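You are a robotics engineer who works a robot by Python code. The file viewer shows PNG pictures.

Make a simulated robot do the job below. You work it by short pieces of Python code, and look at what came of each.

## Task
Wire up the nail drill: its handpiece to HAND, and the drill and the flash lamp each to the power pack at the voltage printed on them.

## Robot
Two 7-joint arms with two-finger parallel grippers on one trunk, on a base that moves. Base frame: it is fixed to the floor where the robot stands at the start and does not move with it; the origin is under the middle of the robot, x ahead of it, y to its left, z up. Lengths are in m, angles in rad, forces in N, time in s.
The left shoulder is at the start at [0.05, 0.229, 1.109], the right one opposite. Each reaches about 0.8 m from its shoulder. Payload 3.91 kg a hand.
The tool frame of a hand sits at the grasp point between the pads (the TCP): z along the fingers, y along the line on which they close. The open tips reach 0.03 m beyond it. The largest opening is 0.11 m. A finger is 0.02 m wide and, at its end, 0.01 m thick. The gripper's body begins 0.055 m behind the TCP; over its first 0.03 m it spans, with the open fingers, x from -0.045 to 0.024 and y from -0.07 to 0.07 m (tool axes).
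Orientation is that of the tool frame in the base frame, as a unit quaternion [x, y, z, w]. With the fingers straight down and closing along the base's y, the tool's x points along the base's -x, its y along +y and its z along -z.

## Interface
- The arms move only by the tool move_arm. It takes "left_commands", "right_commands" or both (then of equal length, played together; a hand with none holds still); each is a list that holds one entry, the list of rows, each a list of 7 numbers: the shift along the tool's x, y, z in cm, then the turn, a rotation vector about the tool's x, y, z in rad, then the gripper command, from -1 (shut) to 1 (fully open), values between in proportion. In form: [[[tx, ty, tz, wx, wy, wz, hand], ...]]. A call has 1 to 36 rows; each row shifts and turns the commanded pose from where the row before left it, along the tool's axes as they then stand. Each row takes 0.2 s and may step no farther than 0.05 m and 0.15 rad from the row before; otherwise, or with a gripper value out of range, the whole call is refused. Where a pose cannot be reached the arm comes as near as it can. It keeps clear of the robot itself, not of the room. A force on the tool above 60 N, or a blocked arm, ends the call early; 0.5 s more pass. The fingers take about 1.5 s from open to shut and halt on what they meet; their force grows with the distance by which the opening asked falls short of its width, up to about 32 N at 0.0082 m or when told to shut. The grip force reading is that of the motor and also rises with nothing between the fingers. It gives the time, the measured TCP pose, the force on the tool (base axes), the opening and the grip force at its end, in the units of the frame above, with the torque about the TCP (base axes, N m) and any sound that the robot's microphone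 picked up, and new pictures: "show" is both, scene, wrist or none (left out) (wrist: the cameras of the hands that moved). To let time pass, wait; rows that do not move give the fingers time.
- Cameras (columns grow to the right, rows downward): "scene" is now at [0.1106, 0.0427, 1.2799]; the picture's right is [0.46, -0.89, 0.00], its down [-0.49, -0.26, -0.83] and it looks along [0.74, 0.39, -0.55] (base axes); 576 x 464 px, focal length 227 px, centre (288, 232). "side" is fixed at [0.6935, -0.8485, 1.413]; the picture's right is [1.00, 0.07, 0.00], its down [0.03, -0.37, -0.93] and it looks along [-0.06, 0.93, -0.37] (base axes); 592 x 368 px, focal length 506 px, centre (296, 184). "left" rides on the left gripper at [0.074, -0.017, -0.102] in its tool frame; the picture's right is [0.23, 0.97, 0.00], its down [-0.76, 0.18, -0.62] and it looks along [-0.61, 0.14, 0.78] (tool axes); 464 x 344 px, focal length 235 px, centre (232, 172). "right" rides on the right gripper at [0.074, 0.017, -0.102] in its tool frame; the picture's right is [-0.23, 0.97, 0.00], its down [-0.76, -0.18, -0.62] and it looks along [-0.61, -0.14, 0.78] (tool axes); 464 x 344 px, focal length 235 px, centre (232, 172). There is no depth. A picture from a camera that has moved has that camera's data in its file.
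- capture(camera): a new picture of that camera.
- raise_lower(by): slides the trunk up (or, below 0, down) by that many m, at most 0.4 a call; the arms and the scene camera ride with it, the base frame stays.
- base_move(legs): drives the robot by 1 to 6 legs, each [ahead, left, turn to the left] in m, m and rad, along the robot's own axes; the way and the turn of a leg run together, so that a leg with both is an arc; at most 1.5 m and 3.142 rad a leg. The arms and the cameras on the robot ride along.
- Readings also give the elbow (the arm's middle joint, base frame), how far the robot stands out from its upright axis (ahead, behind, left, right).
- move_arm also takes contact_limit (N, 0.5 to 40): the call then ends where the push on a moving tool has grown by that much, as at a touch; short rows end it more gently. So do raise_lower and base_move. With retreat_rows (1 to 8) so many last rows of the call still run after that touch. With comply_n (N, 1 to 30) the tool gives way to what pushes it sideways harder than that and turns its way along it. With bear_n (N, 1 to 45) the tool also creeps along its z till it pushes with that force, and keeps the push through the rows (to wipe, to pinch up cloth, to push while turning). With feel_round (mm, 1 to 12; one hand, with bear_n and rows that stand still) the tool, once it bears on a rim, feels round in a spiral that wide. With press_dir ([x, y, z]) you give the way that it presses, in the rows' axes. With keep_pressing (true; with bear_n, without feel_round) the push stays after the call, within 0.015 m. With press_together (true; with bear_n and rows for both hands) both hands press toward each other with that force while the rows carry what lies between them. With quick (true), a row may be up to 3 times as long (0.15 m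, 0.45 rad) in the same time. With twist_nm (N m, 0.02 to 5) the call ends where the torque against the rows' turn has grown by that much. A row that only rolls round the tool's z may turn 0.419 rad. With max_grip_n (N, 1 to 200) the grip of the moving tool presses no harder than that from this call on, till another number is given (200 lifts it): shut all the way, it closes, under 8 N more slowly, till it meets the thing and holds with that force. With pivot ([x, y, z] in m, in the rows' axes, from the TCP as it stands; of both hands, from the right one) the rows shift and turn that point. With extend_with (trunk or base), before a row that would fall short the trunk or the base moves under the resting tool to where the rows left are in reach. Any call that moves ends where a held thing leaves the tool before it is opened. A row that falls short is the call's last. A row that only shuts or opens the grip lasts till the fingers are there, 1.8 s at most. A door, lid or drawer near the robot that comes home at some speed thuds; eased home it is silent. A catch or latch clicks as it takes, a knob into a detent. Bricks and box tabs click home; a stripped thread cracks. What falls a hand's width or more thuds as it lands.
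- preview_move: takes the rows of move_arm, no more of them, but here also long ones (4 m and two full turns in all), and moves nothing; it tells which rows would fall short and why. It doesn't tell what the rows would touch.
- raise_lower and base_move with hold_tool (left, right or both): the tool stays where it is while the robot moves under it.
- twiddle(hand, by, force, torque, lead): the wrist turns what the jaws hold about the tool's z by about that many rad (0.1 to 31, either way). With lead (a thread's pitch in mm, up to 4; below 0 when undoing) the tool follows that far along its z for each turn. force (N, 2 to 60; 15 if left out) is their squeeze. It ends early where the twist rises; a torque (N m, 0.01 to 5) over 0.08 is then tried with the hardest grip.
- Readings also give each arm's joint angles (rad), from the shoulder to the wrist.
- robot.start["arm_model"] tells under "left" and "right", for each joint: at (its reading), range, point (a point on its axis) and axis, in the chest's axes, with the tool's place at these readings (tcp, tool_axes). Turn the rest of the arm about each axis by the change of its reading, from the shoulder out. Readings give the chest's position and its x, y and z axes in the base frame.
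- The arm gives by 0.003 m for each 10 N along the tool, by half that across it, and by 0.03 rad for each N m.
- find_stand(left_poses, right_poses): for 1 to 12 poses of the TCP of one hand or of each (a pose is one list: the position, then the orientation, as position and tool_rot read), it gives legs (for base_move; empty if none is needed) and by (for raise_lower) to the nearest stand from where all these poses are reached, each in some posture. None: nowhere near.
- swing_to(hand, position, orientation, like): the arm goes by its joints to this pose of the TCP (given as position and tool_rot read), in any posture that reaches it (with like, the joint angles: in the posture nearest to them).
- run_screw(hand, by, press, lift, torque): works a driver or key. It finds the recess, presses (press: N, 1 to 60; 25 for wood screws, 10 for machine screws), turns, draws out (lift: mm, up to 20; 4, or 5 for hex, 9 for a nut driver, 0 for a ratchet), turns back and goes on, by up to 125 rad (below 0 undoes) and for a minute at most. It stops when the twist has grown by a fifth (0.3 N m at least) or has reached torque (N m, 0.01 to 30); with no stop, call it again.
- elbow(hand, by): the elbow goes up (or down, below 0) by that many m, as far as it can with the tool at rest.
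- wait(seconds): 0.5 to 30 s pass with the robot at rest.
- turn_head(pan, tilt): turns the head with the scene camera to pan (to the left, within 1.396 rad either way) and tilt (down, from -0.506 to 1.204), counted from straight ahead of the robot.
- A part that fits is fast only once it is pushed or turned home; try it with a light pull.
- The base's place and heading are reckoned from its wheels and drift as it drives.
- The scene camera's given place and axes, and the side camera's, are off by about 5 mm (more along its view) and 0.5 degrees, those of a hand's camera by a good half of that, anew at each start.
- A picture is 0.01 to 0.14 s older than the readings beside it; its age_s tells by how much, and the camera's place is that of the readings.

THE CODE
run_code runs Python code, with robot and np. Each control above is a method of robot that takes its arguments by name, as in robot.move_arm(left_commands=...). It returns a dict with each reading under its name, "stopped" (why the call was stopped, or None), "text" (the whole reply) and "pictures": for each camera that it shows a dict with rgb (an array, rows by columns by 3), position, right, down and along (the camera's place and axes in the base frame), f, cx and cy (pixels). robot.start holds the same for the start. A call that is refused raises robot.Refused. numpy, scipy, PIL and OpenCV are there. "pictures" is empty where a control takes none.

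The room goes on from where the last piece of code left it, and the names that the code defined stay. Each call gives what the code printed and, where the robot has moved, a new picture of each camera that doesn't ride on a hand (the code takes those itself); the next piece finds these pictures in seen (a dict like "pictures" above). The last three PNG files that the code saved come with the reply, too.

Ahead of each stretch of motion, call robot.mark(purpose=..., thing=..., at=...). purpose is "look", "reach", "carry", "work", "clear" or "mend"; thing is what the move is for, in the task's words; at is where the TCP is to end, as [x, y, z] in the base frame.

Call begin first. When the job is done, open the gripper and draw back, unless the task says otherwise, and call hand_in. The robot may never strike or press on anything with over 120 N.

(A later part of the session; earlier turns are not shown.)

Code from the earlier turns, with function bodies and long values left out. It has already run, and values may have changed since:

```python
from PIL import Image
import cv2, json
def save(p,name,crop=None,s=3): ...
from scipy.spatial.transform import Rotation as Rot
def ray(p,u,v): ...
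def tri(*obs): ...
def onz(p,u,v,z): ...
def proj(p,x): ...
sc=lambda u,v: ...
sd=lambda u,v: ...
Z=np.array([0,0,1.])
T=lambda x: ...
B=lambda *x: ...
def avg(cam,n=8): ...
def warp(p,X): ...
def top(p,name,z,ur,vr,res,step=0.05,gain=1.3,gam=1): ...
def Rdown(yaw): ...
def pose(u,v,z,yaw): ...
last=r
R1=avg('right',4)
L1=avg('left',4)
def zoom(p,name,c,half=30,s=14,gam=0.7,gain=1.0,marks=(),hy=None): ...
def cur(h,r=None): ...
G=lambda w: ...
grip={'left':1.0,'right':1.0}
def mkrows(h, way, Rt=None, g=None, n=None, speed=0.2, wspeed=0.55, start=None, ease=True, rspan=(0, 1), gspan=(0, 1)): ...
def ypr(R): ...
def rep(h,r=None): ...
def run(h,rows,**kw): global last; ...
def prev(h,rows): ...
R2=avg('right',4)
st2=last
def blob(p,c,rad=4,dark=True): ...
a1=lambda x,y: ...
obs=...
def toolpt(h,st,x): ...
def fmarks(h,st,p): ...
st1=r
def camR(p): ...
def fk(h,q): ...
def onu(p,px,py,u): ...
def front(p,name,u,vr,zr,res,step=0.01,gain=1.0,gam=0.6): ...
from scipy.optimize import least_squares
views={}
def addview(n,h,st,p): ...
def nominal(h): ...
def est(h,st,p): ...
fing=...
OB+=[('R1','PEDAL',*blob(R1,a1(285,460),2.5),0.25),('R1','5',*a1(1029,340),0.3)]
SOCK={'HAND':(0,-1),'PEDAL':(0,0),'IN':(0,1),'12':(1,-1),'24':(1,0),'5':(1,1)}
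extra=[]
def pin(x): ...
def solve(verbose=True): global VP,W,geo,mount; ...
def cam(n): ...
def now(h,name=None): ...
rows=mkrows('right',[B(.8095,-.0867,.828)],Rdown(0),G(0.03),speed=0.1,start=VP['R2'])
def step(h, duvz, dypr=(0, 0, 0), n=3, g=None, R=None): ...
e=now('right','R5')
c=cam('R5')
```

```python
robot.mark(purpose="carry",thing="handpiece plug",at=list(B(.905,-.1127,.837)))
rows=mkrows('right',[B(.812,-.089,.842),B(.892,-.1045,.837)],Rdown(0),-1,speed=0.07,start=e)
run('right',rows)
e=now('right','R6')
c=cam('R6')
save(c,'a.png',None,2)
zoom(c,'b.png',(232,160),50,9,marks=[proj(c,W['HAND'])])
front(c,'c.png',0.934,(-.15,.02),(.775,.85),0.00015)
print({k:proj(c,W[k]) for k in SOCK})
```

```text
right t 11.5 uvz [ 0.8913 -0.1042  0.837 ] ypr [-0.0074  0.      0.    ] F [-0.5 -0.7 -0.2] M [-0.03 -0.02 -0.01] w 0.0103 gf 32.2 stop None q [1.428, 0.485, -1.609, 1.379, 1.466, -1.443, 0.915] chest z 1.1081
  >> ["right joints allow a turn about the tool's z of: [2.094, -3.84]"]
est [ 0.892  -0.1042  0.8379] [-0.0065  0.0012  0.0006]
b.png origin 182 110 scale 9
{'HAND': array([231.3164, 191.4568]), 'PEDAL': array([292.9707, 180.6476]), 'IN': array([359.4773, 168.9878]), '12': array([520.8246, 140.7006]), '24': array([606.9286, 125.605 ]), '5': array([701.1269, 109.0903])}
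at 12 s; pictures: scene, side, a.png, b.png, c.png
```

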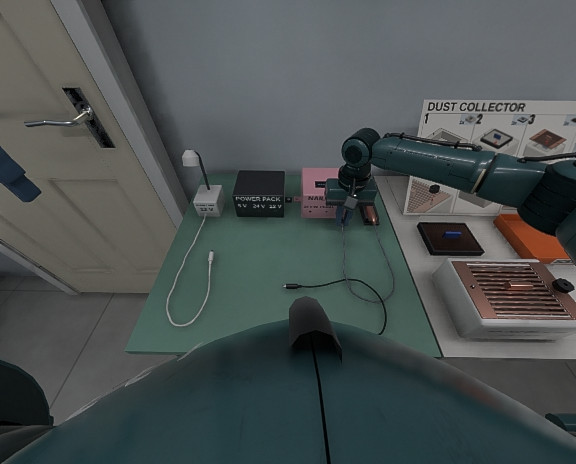

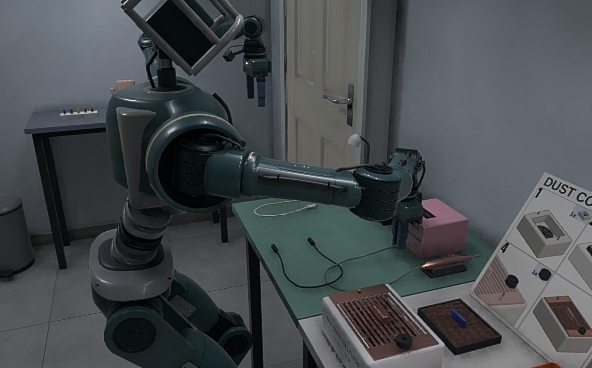

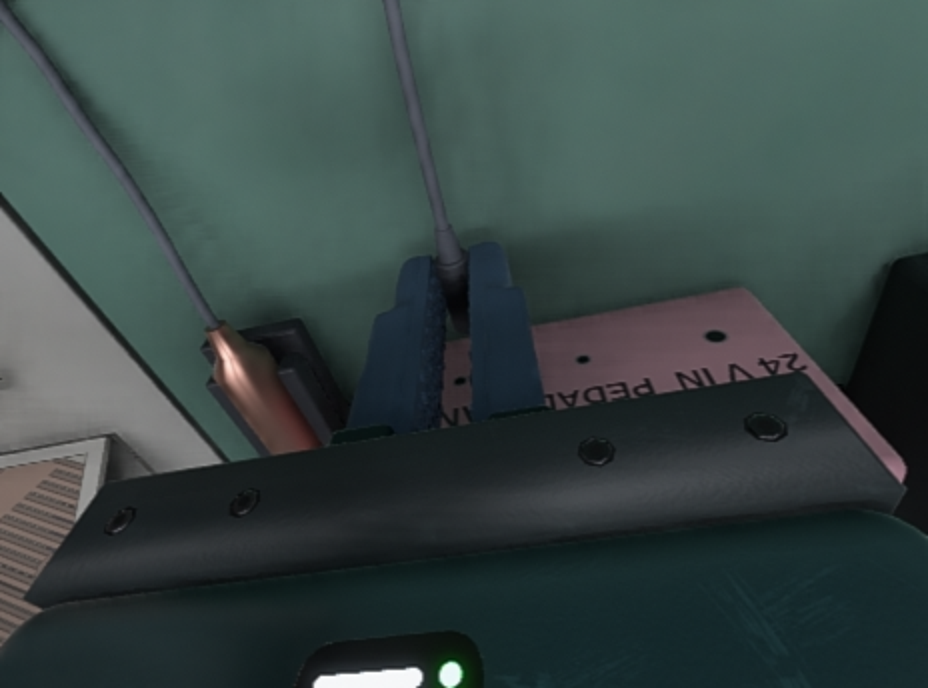

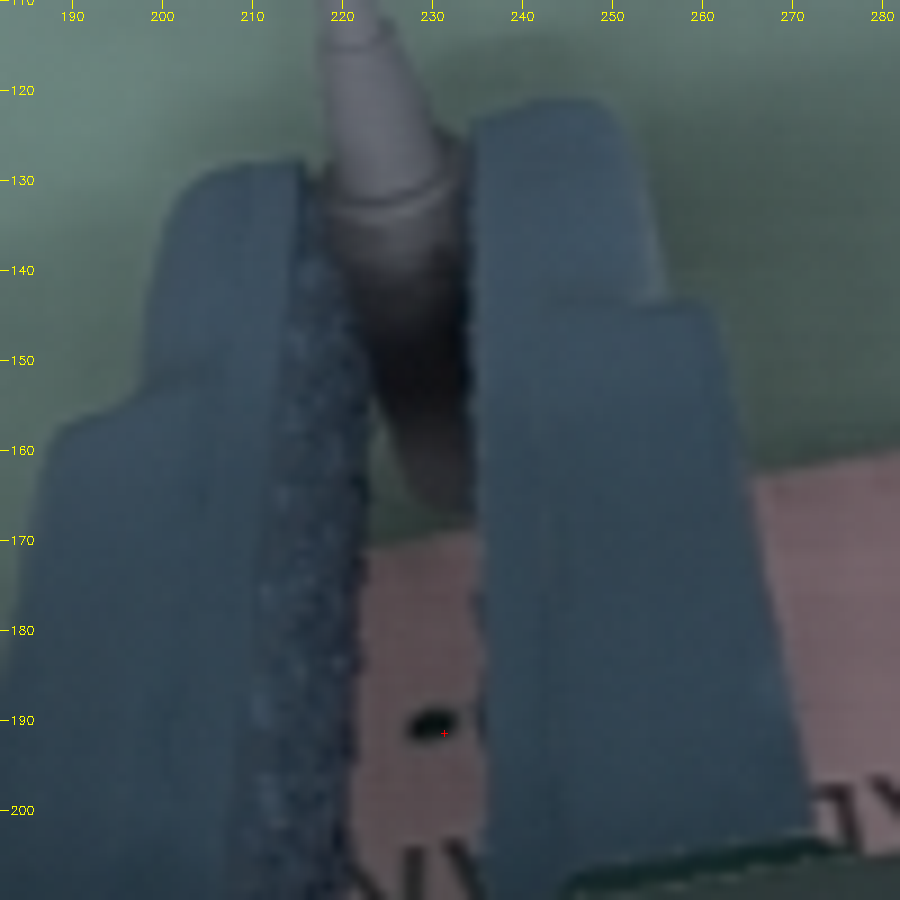

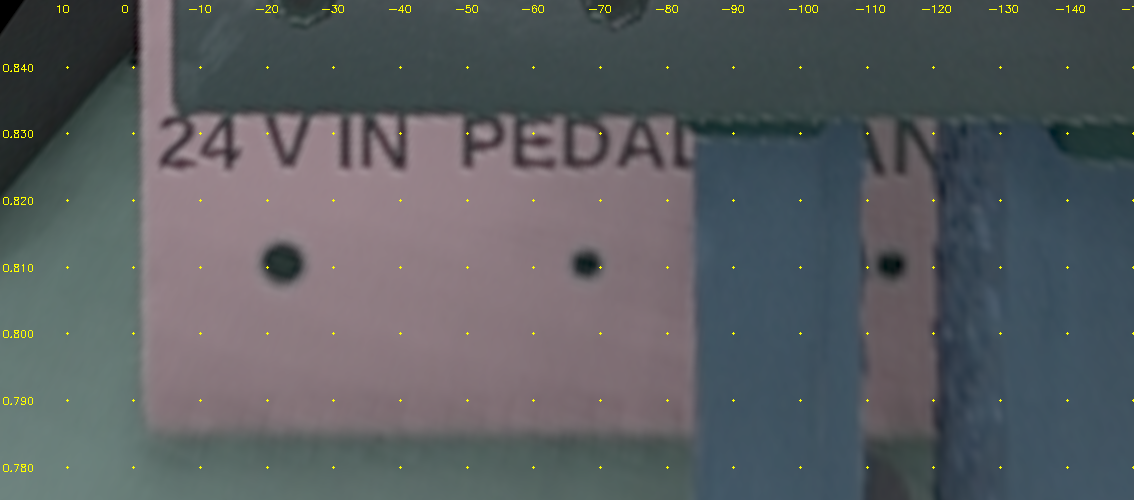

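```python
p6=views['R6']['p']
for k,rad in(('HAND',4),('PEDAL',4.5),('IN',7)):
    b=blob(p6,proj(c,W[k])+(-1.2,-0.8),rad);print(k,b);OB.append(('R6',k,*b,0.25))
OB[:]=[o for o in OB if o[1]!='tip']
OB+=[('R1','tip',171.2,171.9,0.6),('R2','tip',242.6,98.5,0.5),('R3','tip',238.2,162.3,0.5),('R4','tip',*proj(cam('R4'),B(.8347,-.0869,.789)),0.5)]
OB+=[('R2','boot',*proj(cam('R2'),B(.8008,-.0866,.79)),0.5),('R3','boot',*proj(cam('R3'),B(.8008,-.0878,.79)),0.4),('R4','boot',*proj(cam('R4'),B(.8003,-.0871,.789)),0.4)]
solve()
for n in('R4','R5'):
    p,R=VP[n];print(n,T(p),R.inv().apply(W['tip']-p),R.inv().apply(W['boot']-p))
p,R=VP['R6'];print(T(p),ypr(R),'socket in tool',R.inv().apply(W['HAND']-p))
for n in views:
    v=views[n];x,R=fk(v['h'],v['st'][v['h']+'_joint angles']);C=Rot.from_euler('z',0.414)
    print(n,T(C.apply(x)+[.32,.169,1.1095]-VP[n][0]),ypr(C*R)-ypr(VP[n][1]),v['st']['chest position'],v['st']['trunk travel left (down, up)'])
```

```text
HAND [230.0453 190.5958]
PEDAL [291.5166 179.8702]
IN [357.7934 168.2187]
cost 11.879924437385899 n 47 mount [ 0.001   0.0021 -0.0008  0.0062  0.0015 -0.0012  0.      0.      0.
  0.      0.     -0.      0.0098  0.0005] 
 sd [0.0005 0.0003 0.0006 0.002  0.0018 0.0018 0.002  0.002  0.002  0.004
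 0.004  0.004  0.0001 0.0002] 
geo [ 0.9342 -0.0678  0.1208  0.8107 -0.0018  0.0456] [0.0008 0.0004 0.0007 0.001  0.0027 0.0002]
HAND [ 0.934  -0.1134  0.8107]
PEDAL [ 0.9341 -0.0678  0.8107]
IN [ 0.9342 -0.0222  0.8107]
12 [0.9344 0.0752 0.8107]
24 [0.9345 0.1208 0.8107]
5 [0.9345 0.1664 0.8107]
boot [ 0.8007 -0.0873  0.789 ]
drBL [0.9357 0.0011 0.7847]
drBR [ 0.9365 -0.1358  0.7824]
ppBR [0.9368 0.0536 0.7827]
tip [ 0.8366 -0.0874  0.7871]
[]
[-1.1 -0.3  0.5  0.3  0.2 -0.3 -0.3 -1.   0.5  0.1  0.7  0.4 -0.3  0.7]
R4 [ 0.8084 -0.0879  0.8149] [-0.0281  0.0003  0.0277] [0.0077 0.0004 0.0259]
R5 [ 0.8078 -0.0874  0.8144] [-0.0288 -0.0001  0.0273] [0.0071 0.0001 0.0254]
[ 0.8922 -0.104   0.8381] [-0.0065  0.0011  0.0007] socket in tool [-0.042  -0.0091  0.0273]
R1 [ 0.0001  0.0001 -0.0004] [ 0.0027 -0.0015 -0.0008] [0.3199, 0.169, 1.1105] [-0.329, 0.174]
R2 [-0.0009 -0.0009 -0.003 ] [ 0.0011 -0.0019 -0.0024] [0.3215, 0.1696, 1.1118] [-0.329, 0.174]
L1 [-0.     -0.0004 -0.0006] [-0.0005 -0.0009 -0.0016] [0.3199, 0.169, 1.1105] [-0.329, 0.174]
R3 [-0.0014 -0.0013  0.0005] [-0.0012  0.0003 -0.0002] [0.3206, 0.1704, 1.1082] [-0.329, 0.174]
R4 [-0.0013 -0.0006  0.0005] [ 0.0002 -0.0023 -0.0009] [0.3207, 0.1704, 1.1081] [-0.329, 0.174]
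R5 [-0.     -0.0006  0.0009] [-0.0034 -0.0014 -0.0001] [0.3207, 0.1705, 1.1081] [-0.329, 0.174]
R6 [-0.0004 -0.001   0.0004] [-0.0015 -0.0019  0.0002] [0.3207, 0.1705, 1.1081] [-0.329, 0.174]
at 12 s; pictures: none, as the robot has not moved
```

```python
robot.mark(purpose="work",thing="handpiece plug into HAND",at=list(B(.917,-.1135,.837)))
run('right',step('right',(.007,-.0095,-.0009),(0.005,0,0),3))
e=now('right')
d=np.array([0,-.1135,.8372])-T(e[0]);print(d)
```

```text
right t 12.5 uvz [ 0.8985 -0.1152  0.8371] ypr [ 0.0028 -0.0004  0.002 ] F [ 0.1 -0.4  0.1] M [ 0.   -0.02 -0.02] w 0.0102 gf 32.2 stop None q [1.445, 0.492, -1.634, 1.351, 1.487, -1.426, 0.869] chest z 1.1069
  >> ["right joints allow a turn about the tool's z of: [2.094, -3.84]"]
est [ 0.8994 -0.1141  0.8366] [0.0023 0.0005 0.0011]
[-0.8994  0.0006  0.0006]
at 13 s; pictures: scene, side
```

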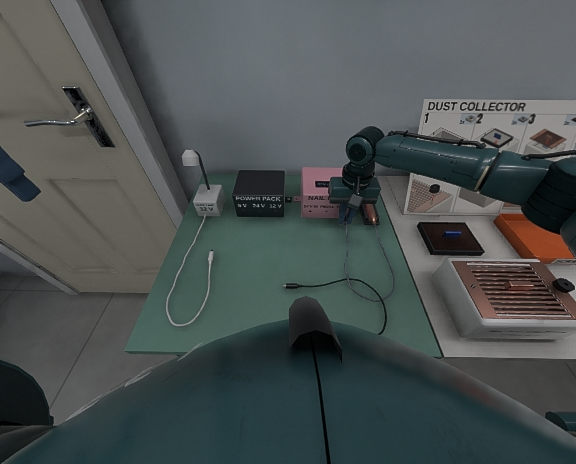

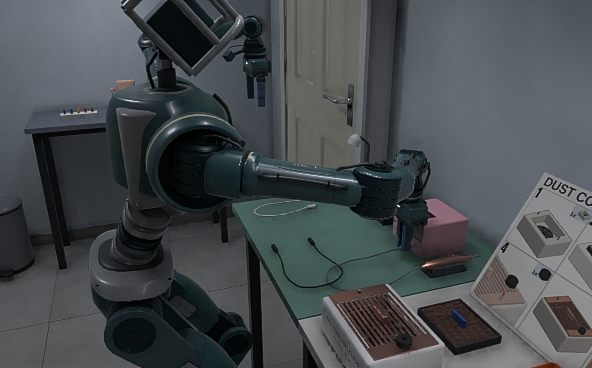

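```python
def look(h,name,socks,target):
    e=now(h,name);c=cam(name)
    for k,rad in socks:
        pr=proj(c,W[k]);b=blob(c,pr,rad);print(k,pr,b);OB.append((name,k,*b,0.25))
    solve(False);p,R=VP[name];s=R.inv().apply(W[target]-p);print('pose',T(p),ypr(R),'socket in tool',s,'geo',geo);return s
s=look('right','R7',[('PEDAL',4.5),('IN',7)],'HAND')
dv=s[1]-0.0002;dz=-(s[2]-0.0266);print(dv,dz)
assert abs(dv)<.002 and abs(dz)<.002
rows=step('right',(.002,dv,dz),n=1)+step('right',(.014,0,0),n=9)
run('right',rows,contact_limit=5)
e=now('right','R8')
zoom(cam('R8'),'b.png',(262,160),70,7,hy=50,marks=[proj(cam('R8'),W[k]) for k in('HAND','PEDAL')])
```

```text
est [ 0.8994 -0.1141  0.8366] [0.0023 0.0005 0.0011]
PEDAL [305.3781 171.3769] [304.4875 170.8427]
IN [374.968 159.353] [373.8805 158.8361]
pose [ 0.8995 -0.1138  0.8368] [0.0023 0.0004 0.0012] socket in tool [-0.0345  0.0001  0.0264] geo [ 0.9343 -0.068   0.1208  0.8104 -0.0019  0.0456]
-5.4074471927674956e-05 0.00018046322190360883
right t 14.2 uvz [ 0.9044 -0.1146  0.836 ] ypr [ 0.0028 -0.0004  0.002 ] F [-2.   0.9  0. ] M [-0.    0.02  0.03] w 0.0102 gf 32.2 stop stopped in row 6 (right hand): the force on the tool changed by as much as was asked; the commanded pose now lies on the row's line, as far along as the tool got q [1.442, 0.482, -1.628, 1.323, 1.489, -1.429, 0.853] chest z 1.107
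  >> ["right joints allow a turn about the tool's z of: [2.094, -3.84]", "stopped in row 6 (right hand): the force on the tool changed by as much as was asked; the commanded pose now lies on the row's line, as far along as the tool got"]
est [ 0.9044 -0.1142  0.8364] [0.003  0.0008 0.0013]
b.png origin 192 110 scale 7
at 14 s; pictures: scene, side, b.png
```

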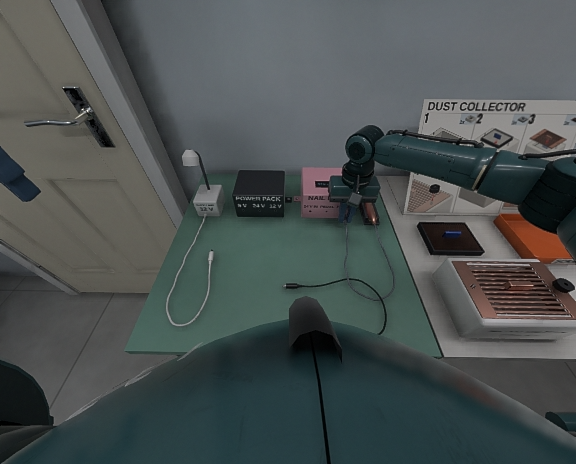

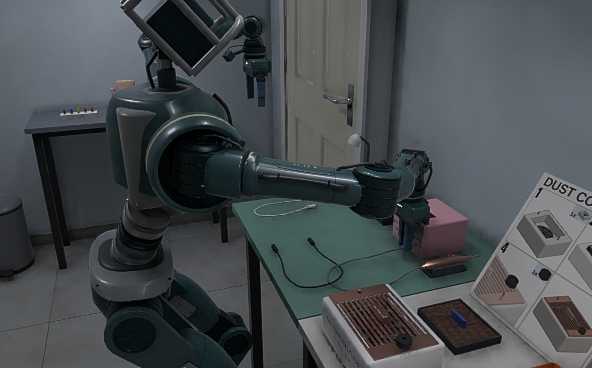

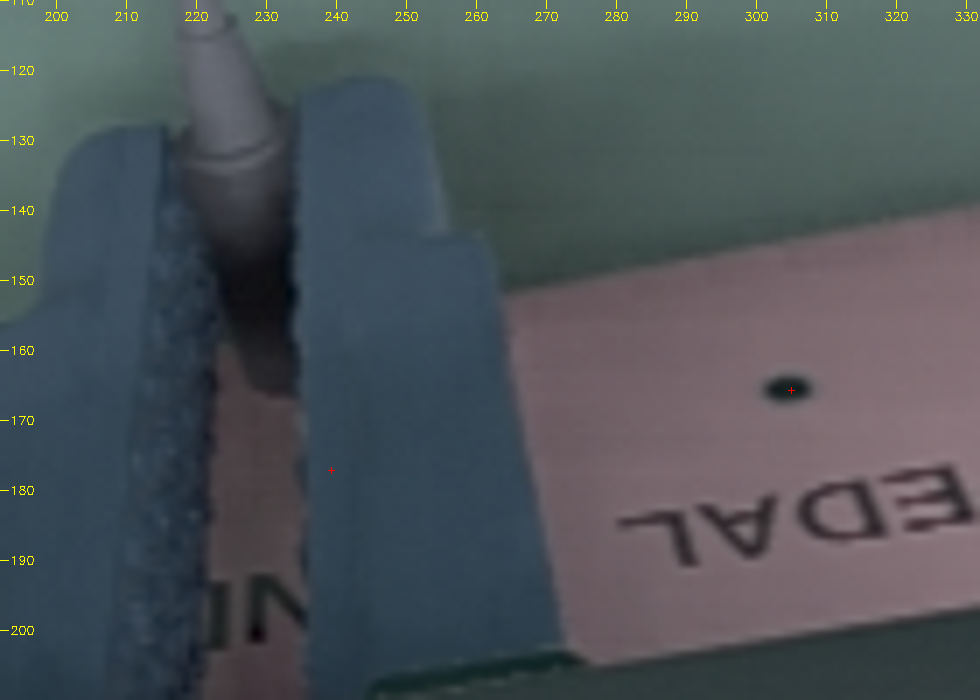

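```python
s=look('right','R8',[('PEDAL',4.8),('IN',7.5)],'HAND')
def toolcam(n):
    v=views[n];t,R=mount[v['h']];M=R.as_matrix();q=dict(v['p']);q.update(position=t,right=M[:,0],down=M[:,1],along=M[:,2]);return q
def intool(n,z=0.0265,xr=(-0.045,0.025),yr=(-0.018,0.018),res=0.0001,gain=2.0,marks=()):
    xs=np.arange(xr[0],xr[1],res);ys=np.arange(yr[1],yr[0],-res);c=toolcam(n)
    X=xs[:,None,None]*np.array([1,0,0])+ys[None,:,None]*np.array([0,1,0])+z*Z
    im=np.clip(warp(c,X)*gain,0,255).astype(np.uint8)
    for x in np.arange(np.ceil(xr[0]/.005)*.005,xr[1],.005):
        r=int(round((x-xr[0])/res));cv2.putText(im,'%d'%round(x*1000),(2,r+4),0,0.35,(255,255,0),1)
        for y in(-.01,-.005,0,.005,.01): cv2.drawMarker(im,(int(round((yr[1]-y)/res)),r),(255,255,0),0,3,1)
    for m in marks:
        q=onz(c,*proj(c,m),z);cv2.drawMarker(im,(int(round((yr[1]-q[1])/res)),int(round((q[0]-xr[0])/res))),(255,0,0),0,11,1)
    return im
Image.fromarray(np.hstack([intool(n,marks=[s]) for n in('R4','R5','R8')])).save('a.png')
```

```text
est [ 0.9044 -0.1142  0.8364] [0.003  0.0008 0.0013]
PEDAL [304.9443 165.6562] [304.5265 165.632 ]
IN [375.8604 153.1999] [375.0388 153.2522]
pose [ 0.9043 -0.114   0.8366] [0.0031 0.0008 0.0014] socket in tool [-0.0299  0.0003  0.0264] geo [ 0.9344 -0.068   0.1208  0.8102 -0.002   0.0456]
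at 14 s; pictures: a.png
```

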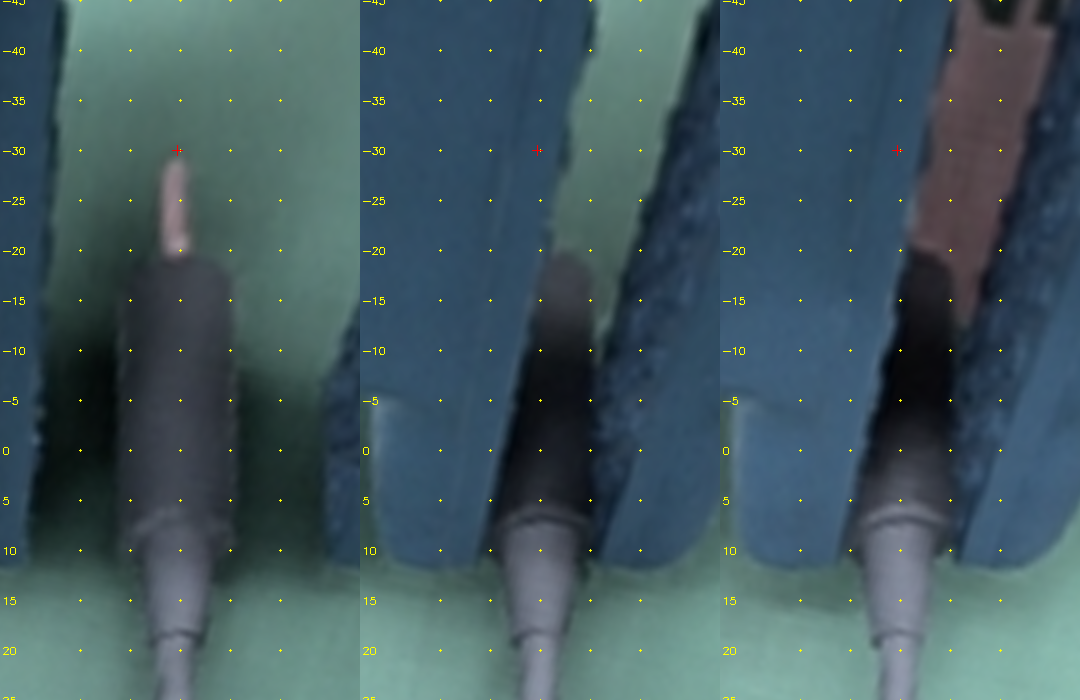

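```python
rows=step('right',(-.0003,.0003,.0012),n=2)+step('right',(.012,0,0),n=8)
run('right',rows,contact_limit=6)
s=look('right','R9',[('PEDAL',4.8),('IN',7.5)],'HAND')
Image.fromarray(np.hstack([intool(n,marks=[s]) for n in('R4','R8','R9')])).save('a.png')
```

```text
right t 16.6 uvz [ 0.9115 -0.1141  0.8377] ypr [0.0028 0.     0.    ] F [-1.5 -0.1  3.5] M [-0.01 -0.08 -0.03] w 0.0102 gf 32.0 stop stopped in row 10 (right hand): the force on the tool changed by as much as was asked; the commanded pose now lies on the row's line, as far along as the tool got q [1.443, 0.461, -1.621, 1.278, 1.492, -1.438, 0.827] chest z 1.107
  >> ["right joints allow a turn about the tool's z of: [2.094, -3.84]", "stopped in row 10 (right hand): the force on the tool changed by as much as was asked; the commanded pose now lies on the row's line, as far along as the tool got"]
est [ 0.9119 -0.1141  0.838 ] [ 0.0022  0.0024 -0.0007]
PEDAL [303.7754 155.5731] [302.7246 154.9447]
IN [376.1902 142.4702] [374.6341 141.9201]
pose [ 0.9121 -0.1137  0.8385] [ 0.0022  0.0023 -0.0005] socket in tool [-0.0222 -0.0001  0.0285] geo [ 0.9345 -0.0681  0.1208  0.81   -0.0022  0.0456]
at 17 s; pictures: scene, side, a.png
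```

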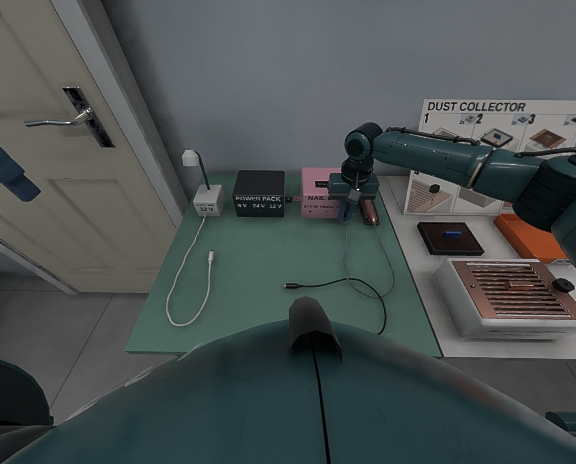

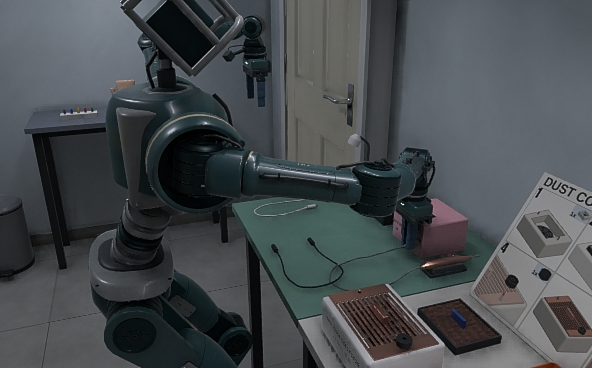

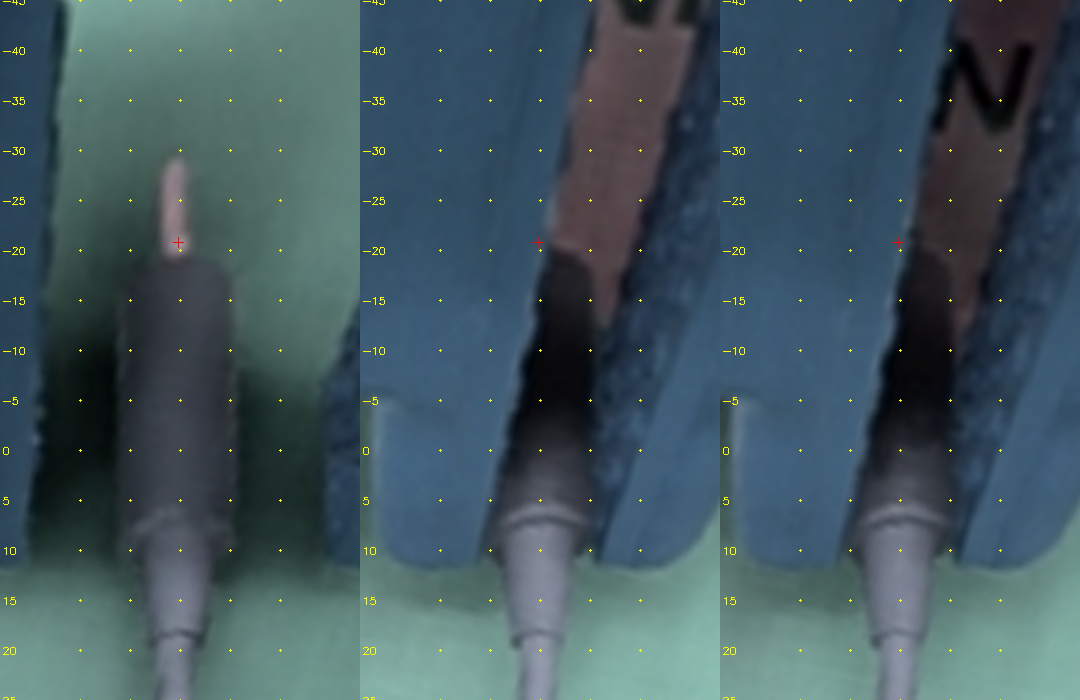

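```python
rows=step('right',(.001,0,.001),n=1)+step('right',(.0085,0,0),n=7)
run('right',rows,contact_limit=20)
s=look('right','R10',[('PEDAL',4.8),('IN',7.5)],'HAND')
Image.fromarray(np.hstack([intool(n,marks=[s]) for n in('R4','R9','R10')])).save('a.png')
```

```text
right t 18.5 uvz [ 0.9173 -0.1147  0.8387] ypr [ 0.0048  0.0091 -0.0042] F [-10.3  -0.3   1.8] M [ 0.02  0.23 -0.02] w 0.0102 gf 32.0 stop None q [1.442, 0.438, -1.618, 1.227, 1.499, -1.447, 0.798] chest z 1.1081
  >> ["right joints allow a turn about the tool's z of: [2.094, -3.665]", 'heard: snap']
est [ 0.9173 -0.114   0.8389] [ 0.0041  0.0104 -0.004 ]
PEDAL [302.9364 148.7779] [302.4226 148.489 ]
IN [376.5847 135.4181] [375.9679 135.1178]
pose [ 0.9174 -0.1138  0.839 ] [ 0.0041  0.0104 -0.0039] socket in tool [-0.0171  0.      0.0289] geo [ 0.9345 -0.0682  0.1208  0.8099 -0.0023  0.0456]
at 18 s; pictures: scene, side, a.png
```

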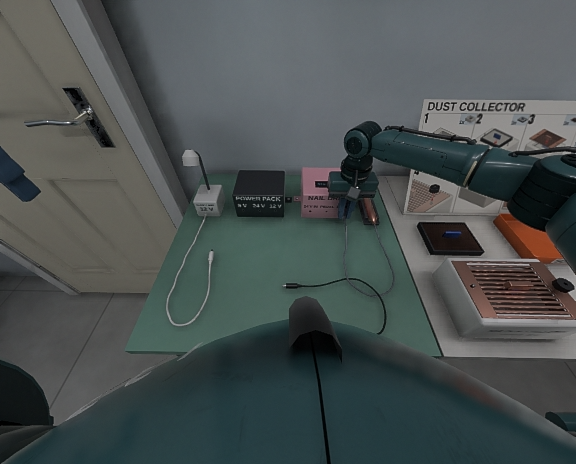

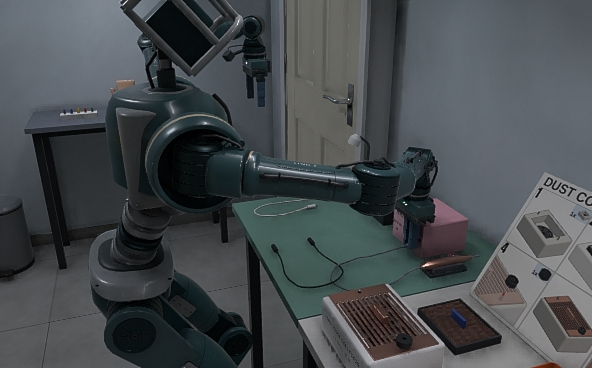

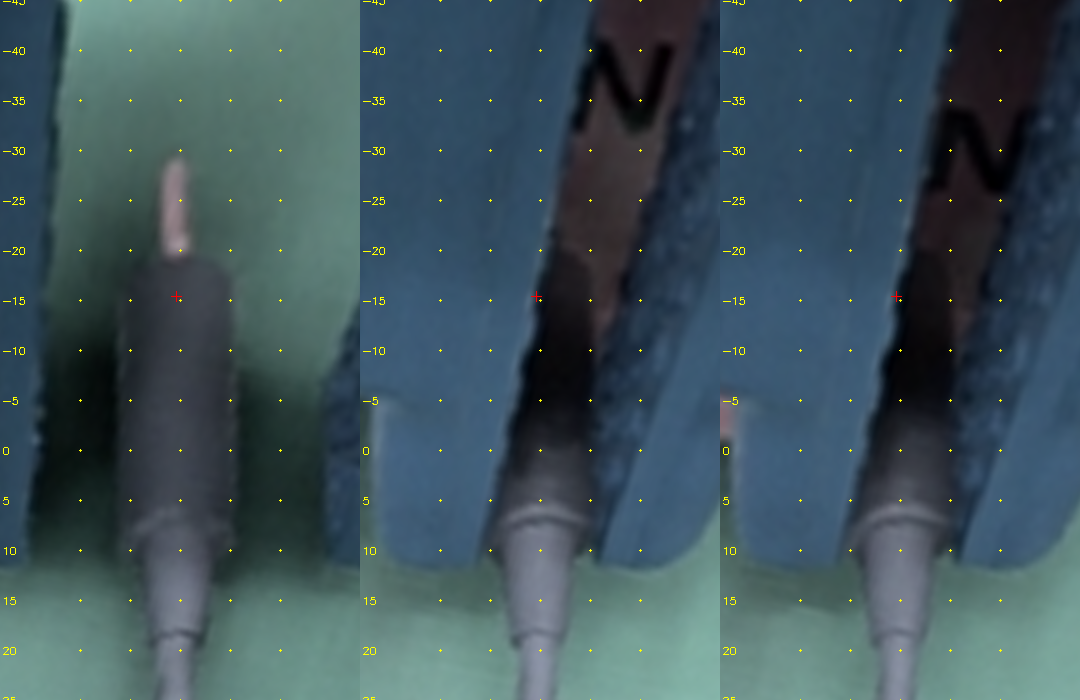

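```python
rows=step('right',(-.0052,0,.0003),n=3)+step('right',(0,0,0),n=2)
run('right',rows)
s=look('right','R11',[('PEDAL',4.8),('IN',7.5)],'HAND')
S4=avg('scene',3);D4=avg('side',3)
top(S4,'a.png',0.79,(0.55,0.98),(-0.3,0.32),0.0006,gain=1.6)
top(D4,'b.png',0.79,(0.55,0.98),(-0.3,0.32),0.0006,gain=1.6)
```

```text
right t 19.6 uvz [ 0.9169 -0.1147  0.8383] ypr [ 0.0028 -0.0039 -0.0008] F [ 2.7  0.7 -2.5] M [-0.01  0.    0.06] w 0.0102 gf 32.4 stop None q [1.442, 0.45, -1.616, 1.255, 1.487, -1.436, 0.815] chest z 1.1074
  >> ["right joints allow a turn about the tool's z of: [2.094, -3.665]"]
est [ 0.917  -0.1141  0.8381] [ 0.0029 -0.0033 -0.0018]
PEDAL [303.1694 148.8337] [302.4175 148.0947]
IN [376.9715 135.2821] [375.9877 134.5356]
pose [ 0.9173 -0.1138  0.8385] [ 0.0029 -0.0034 -0.0016] socket in tool [-0.0168 -0.      0.0287] geo [ 0.9344 -0.0682  0.1207  0.8098 -0.0024  0.0456]
at 20 s; pictures: scene, side, a.png, b.png
```

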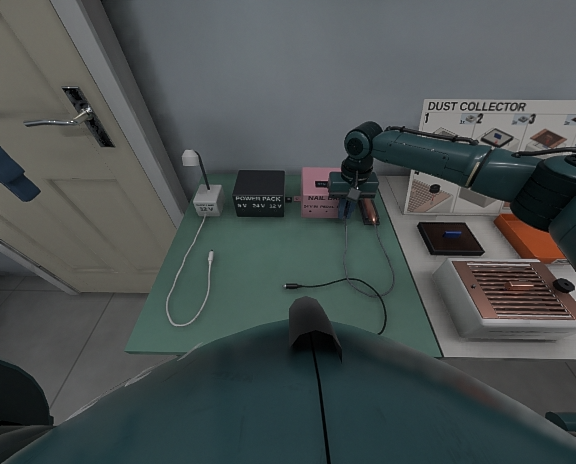

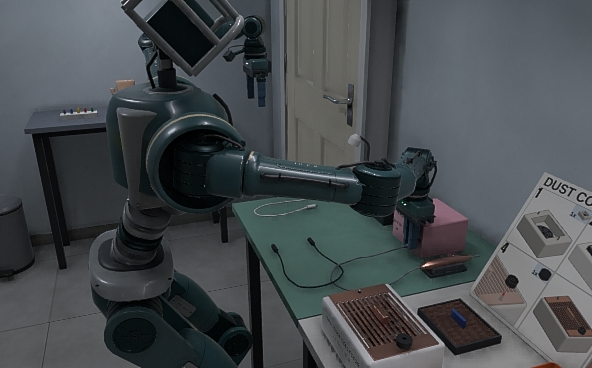

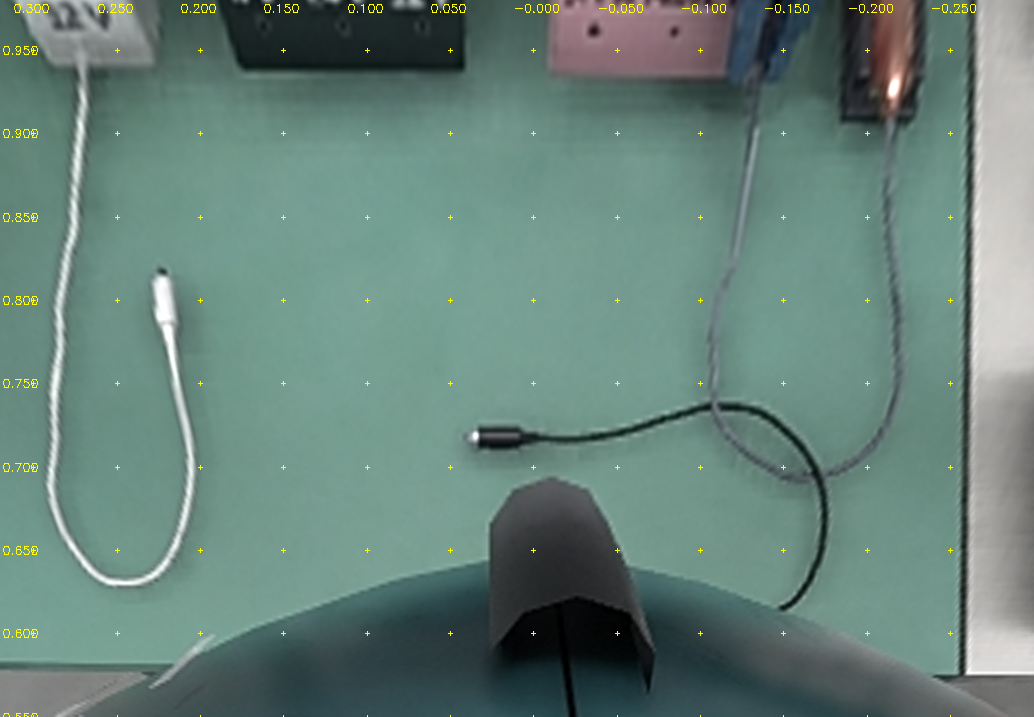

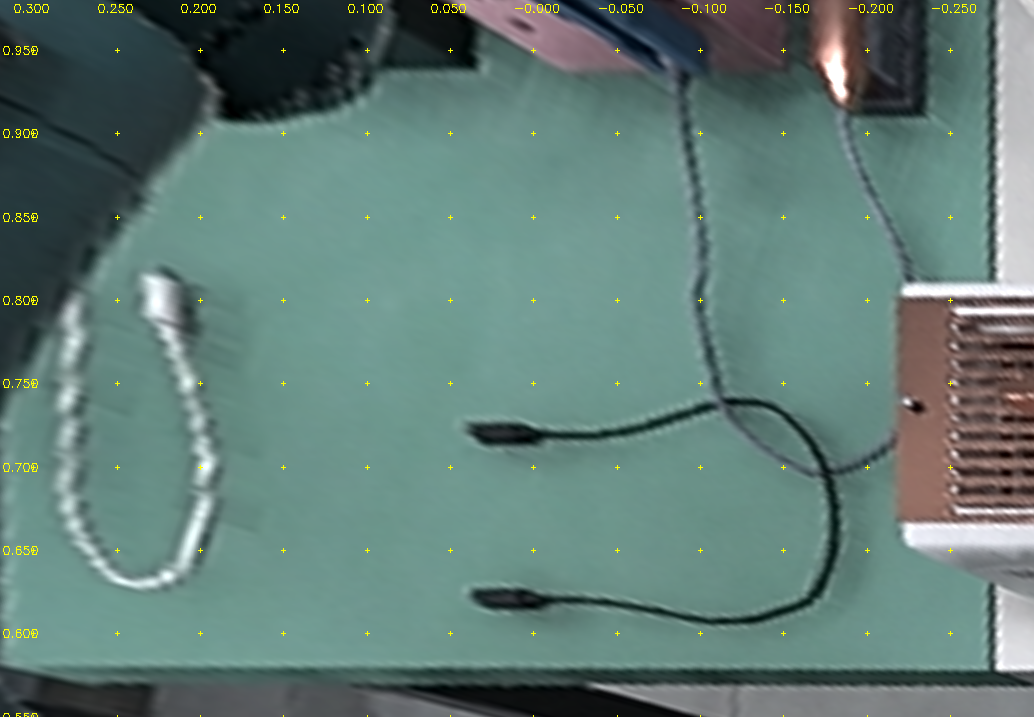

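```python
c1=cam('R1')
print([T(onz(c1,70+x/7,27+y/7,0.7855)) for x,y in[(920,560),(1020,535),(1055,530),(765,116),(880,84),(922,76)]])
bc=T(onz(c1,70+970/7,27+547/7,0.7855));print(bc)
robot.mark(purpose="clear",thing="handpiece plug",at=list(B(.912,-.114,.865)))
rows=[[0,0,0,0,0,0,G(0.03)]]
run('right',rows)
s=look('right','R12',[('IN',7.5)],'HAND')
Image.fromarray(np.hstack([intool(n,marks=[s]) for n in('R11','R12')])).save('a.png')
tg=B(bc[0],bc[1]-0.003,.84)
rows=mkrows('right',[B(.912,-.114,.92),B(.80,-.05,.90),B(bc[0],bc[1]-.003,.90),tg],Rdown(np.pi/2),G(0.03),speed=0.15,wspeed=0.58,start=VP['R12'],rspan=(0.1,1))
print(len(rows),np.abs(np.array(rows))[:,:6].max(0))
pv=robot.preview_move(right_commands=[rows])['text'];print(pv)
if pv.startswith('every'):
    robot.mark(purpose="reach",thing="drill's power lead, first plug",at=list(B(bc[0],bc[1]-.003,.812)))
    run('right',rows)
    e=now('right','R13')
    top(cam('R13'),'b.png',0.7855,(0.68,0.76),(-0.03,0.07),0.0001,0.01,gain=2.0)
    top(cam('R1'),'c.png',0.7855,(0.68,0.76),(-0.03,0.07),0.0001,0.01,gain=2.0)
```

```text
[array([0.7148, 0.0165, 0.7855]), array([0.7142, 0.0421, 0.7855]), array([0.7149, 0.0507, 0.7855]), array([0.6149, 0.0143, 0.7855]), array([0.6147, 0.0395, 0.7855]), array([0.6152, 0.0484, 0.7855])]
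[0.7144 0.0294 0.7855]
right t 21.0 uvz [ 0.9168 -0.1149  0.8383] ypr [ 0.0028 -0.0039 -0.0008] F [-0.9  0.3  0.1] M [ 0.03 -0.    0.04] w 0.0305 gf 0.0 stop None q [1.442, 0.45, -1.616, 1.251, 1.487, -1.436, 0.812] chest z 1.1075
  >> ["right joints allow a turn about the tool's z of: [2.094, -3.665]"]
est [ 0.917  -0.1143  0.8381] [ 0.0031 -0.0032 -0.0017]
IN [377.1227 135.1782] [375.9154 134.4581]
pose [ 0.9172 -0.1139  0.8385] [ 0.003  -0.0033 -0.0015] socket in tool [-0.0168  0.      0.0288] geo [ 0.9344 -0.0683  0.1207  0.8097 -0.0024  0.0456]
16 [1.3698 2.2555 1.3963 0.0003 0.0001 0.1354]
every row is in reach
right t 24.6 uvz [0.7141 0.0279 0.84  ] ypr [1.5739 0.0028 0.0006] F [-0.1  0.6  0.2] M [ 0.01 -0.    0.03] w 0.0305 gf 0.1 stop None q [1.435, 0.295, -1.696, 1.902, 1.393, -1.463, 0.056] chest z 1.1109
  >> ["right joints allow a turn about the tool's z of: [2.967, -2.967]"]
est [0.7146 0.0274 0.8397] [1.5742 0.0035 0.0003]
at 25 s; pictures: scene, side, a.png, b.png, c.png
```

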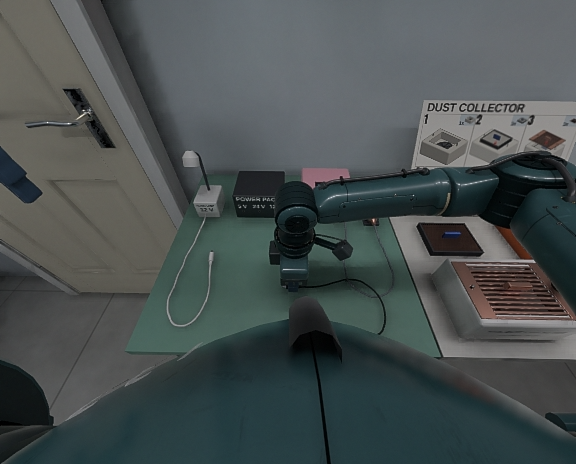

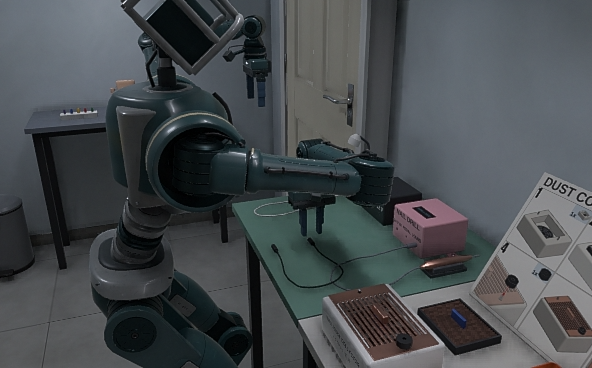

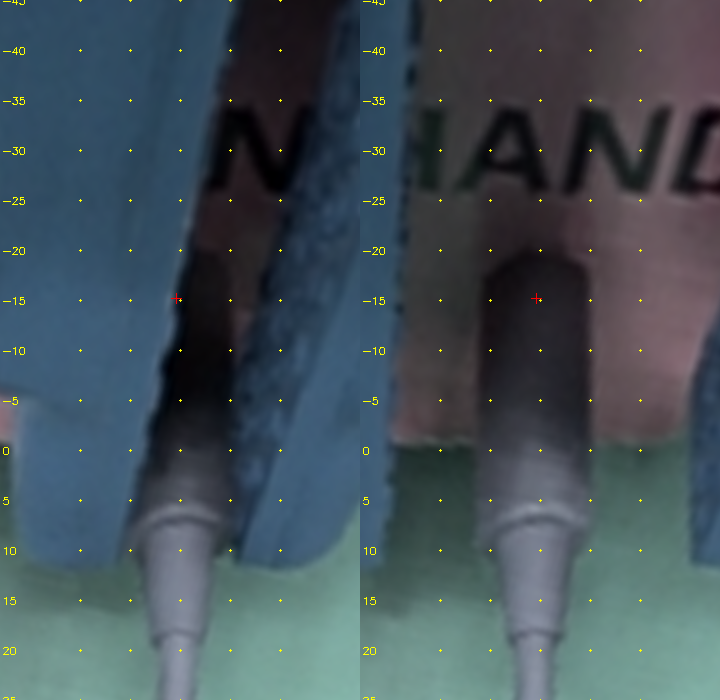

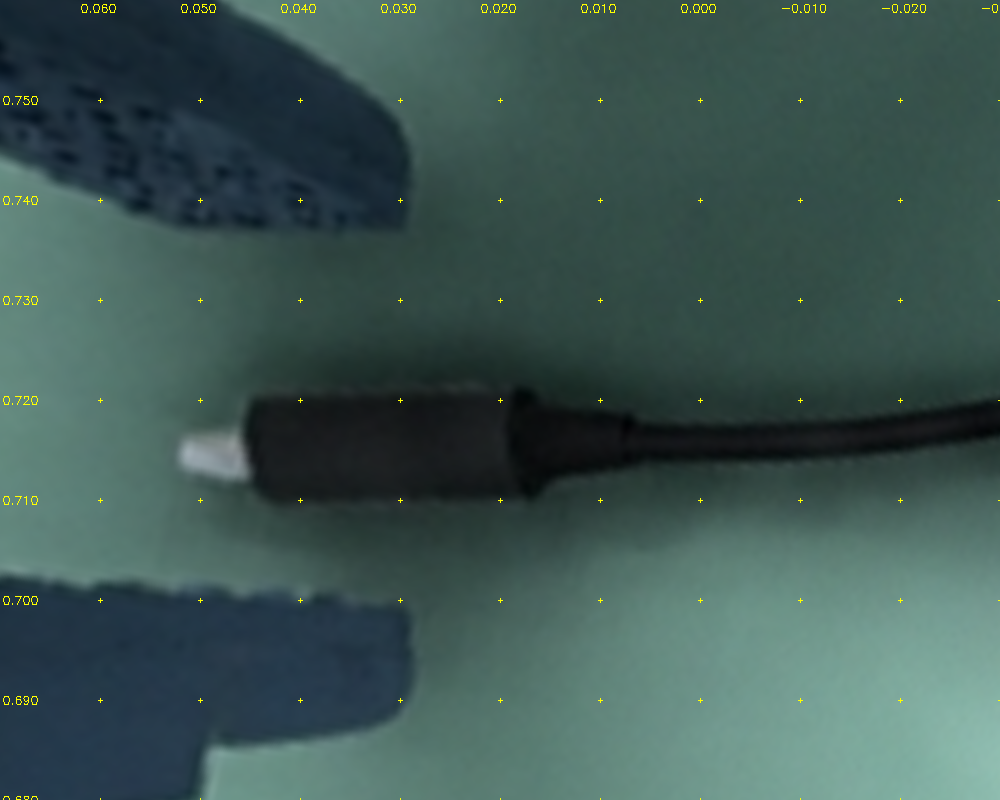

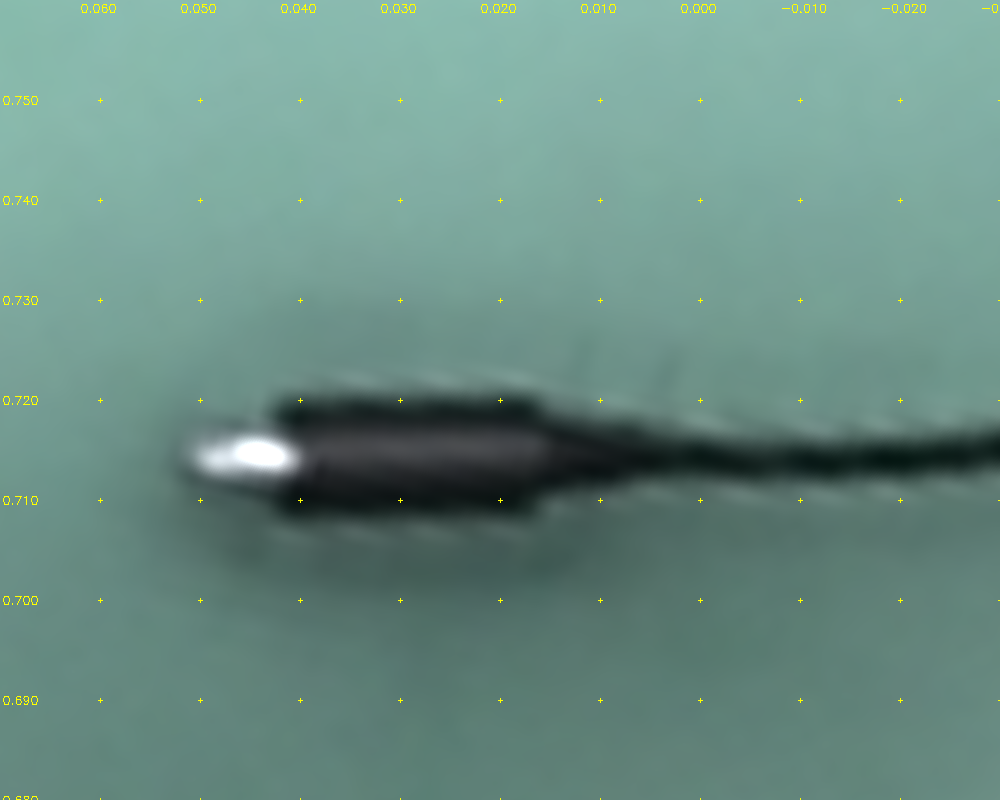

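```python
d=np.array([.7153,.0265,.8118])-T(e[0])
run('right',step('right',d,(0.018,0,0),5),contact_limit=3)
e=now('right','R14')
if last['stopped'] is None:
    run('right',[[0,0,0,0,0,0,-1]])
    e=now('right','R15')
    Image.fromarray(np.hstack([intool(n,gain=2.6) for n in('R14','R15','R5')])).save('a.png')
```

```text
right t 26.0 uvz [0.7148 0.0268 0.8111] ypr [1.5911 0.0055 0.0012] F [-0.  -0.3 -0.3] M [ 0.01 -0.01 -0.02] w 0.0305 gf 0.1 stop None q [1.388, 0.291, -1.735, 1.874, 1.337, -1.422, 0.03] chest z 1.1109
  >> ["right joints allow a turn about the tool's z of: [3.142, -2.967]"]
est [0.7146 0.0267 0.8125] [1.5908 0.0049 0.0004]
right t 26.8 uvz [0.7149 0.0267 0.8112] ypr [1.5911 0.0055 0.0012] F [-0.   0.4 -0.3] M [-0.04  0.02 -0.01] w 0.0104 gf 32.2 stop None q [1.388, 0.291, -1.735, 1.874, 1.337, -1.422, 0.03] chest z 1.1109
  >> ["right joints allow a turn about the tool's z of: [3.142, -2.967]"]
est [0.7147 0.0267 0.8126] [1.5908 0.0047 0.0002]
at 27 s; pictures: scene, side, a.png
```

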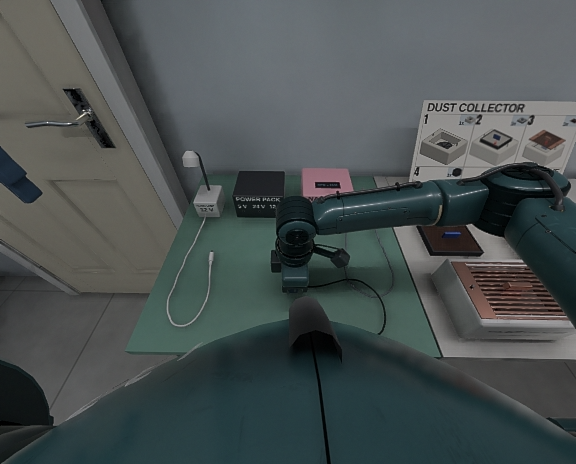

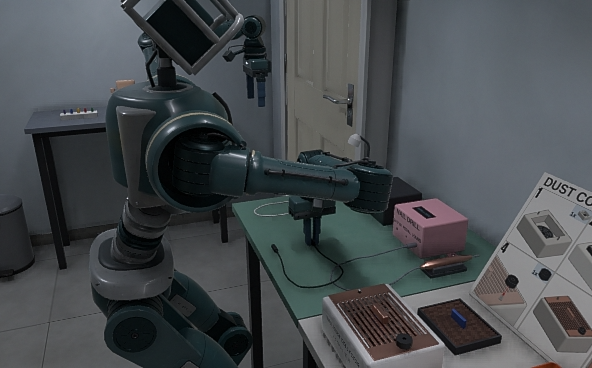

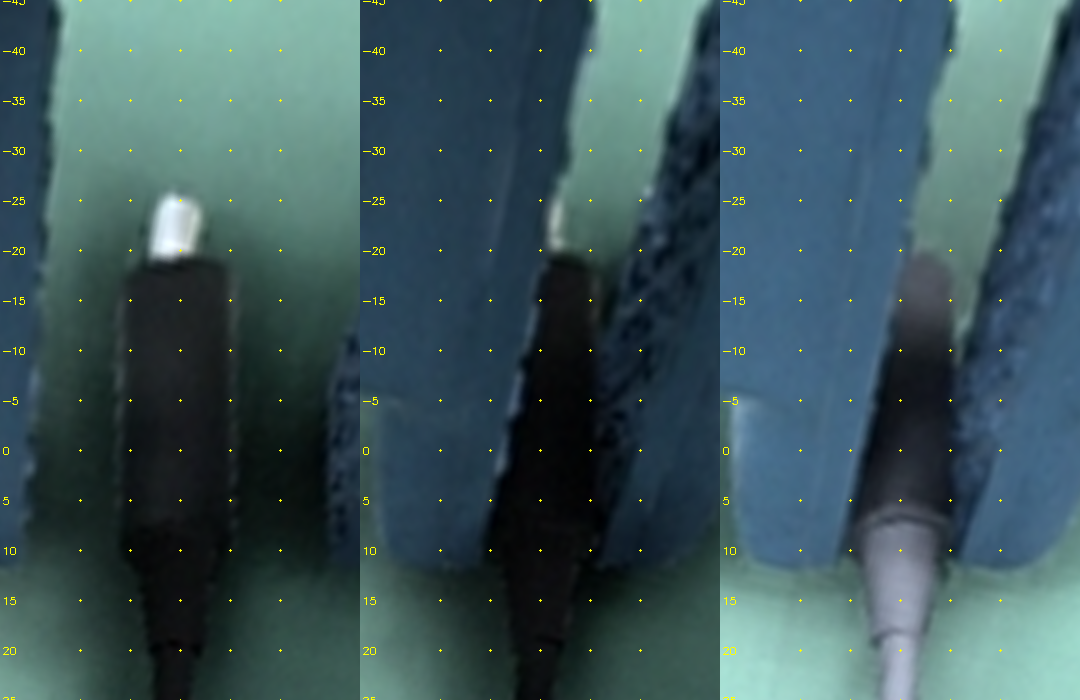

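```python
vi=T(W['IN'])[1]
robot.mark(purpose="carry",thing="drill's power lead, first plug",at=list(B(.902,vi,.836)))
rows=mkrows('right',[B(.718,.027,.855),B(.83,-.015,.84),B(.902,vi,.836)],Rdown(0),-1,speed=0.12,wspeed=0.55,start=e,rspan=(0.06,0.95))
pv=robot.preview_move(right_commands=[rows])['text'];print(len(rows),pv)
run('right',rows)
e=now('right','R16');c=cam('R16')
save(c,'a.png',None,2)
zoom(c,'b.png',(290,165),140,4,hy=55,marks=[proj(c,W[k]) for k in SOCK],gam=0.55)
Image.fromarray(np.hstack([intool(n,gain=2.6) for n in('R14','R15','R16')])).save('c.png')
```

```text
17 every row is in reach
right t 30.6 uvz [ 0.9021 -0.0238  0.8343] ypr [0.0009 0.0035 0.0028] F [-0.8  0.9  0. ] M [-0.04 -0.   -0.02] w 0.0105 gf 32.1 stop None q [1.407, 0.246, -1.578, 1.19, 1.445, -1.468, 0.951] chest z 1.1082
  >> ["right joints allow a turn about the tool's z of: [2.094, -3.84]"]
est [ 0.9023 -0.024   0.8346] [0.0016 0.0041 0.0022]
b.png origin 150 110 scale 4
at 31 s; pictures: scene, side, a.png, b.png, c.png
```

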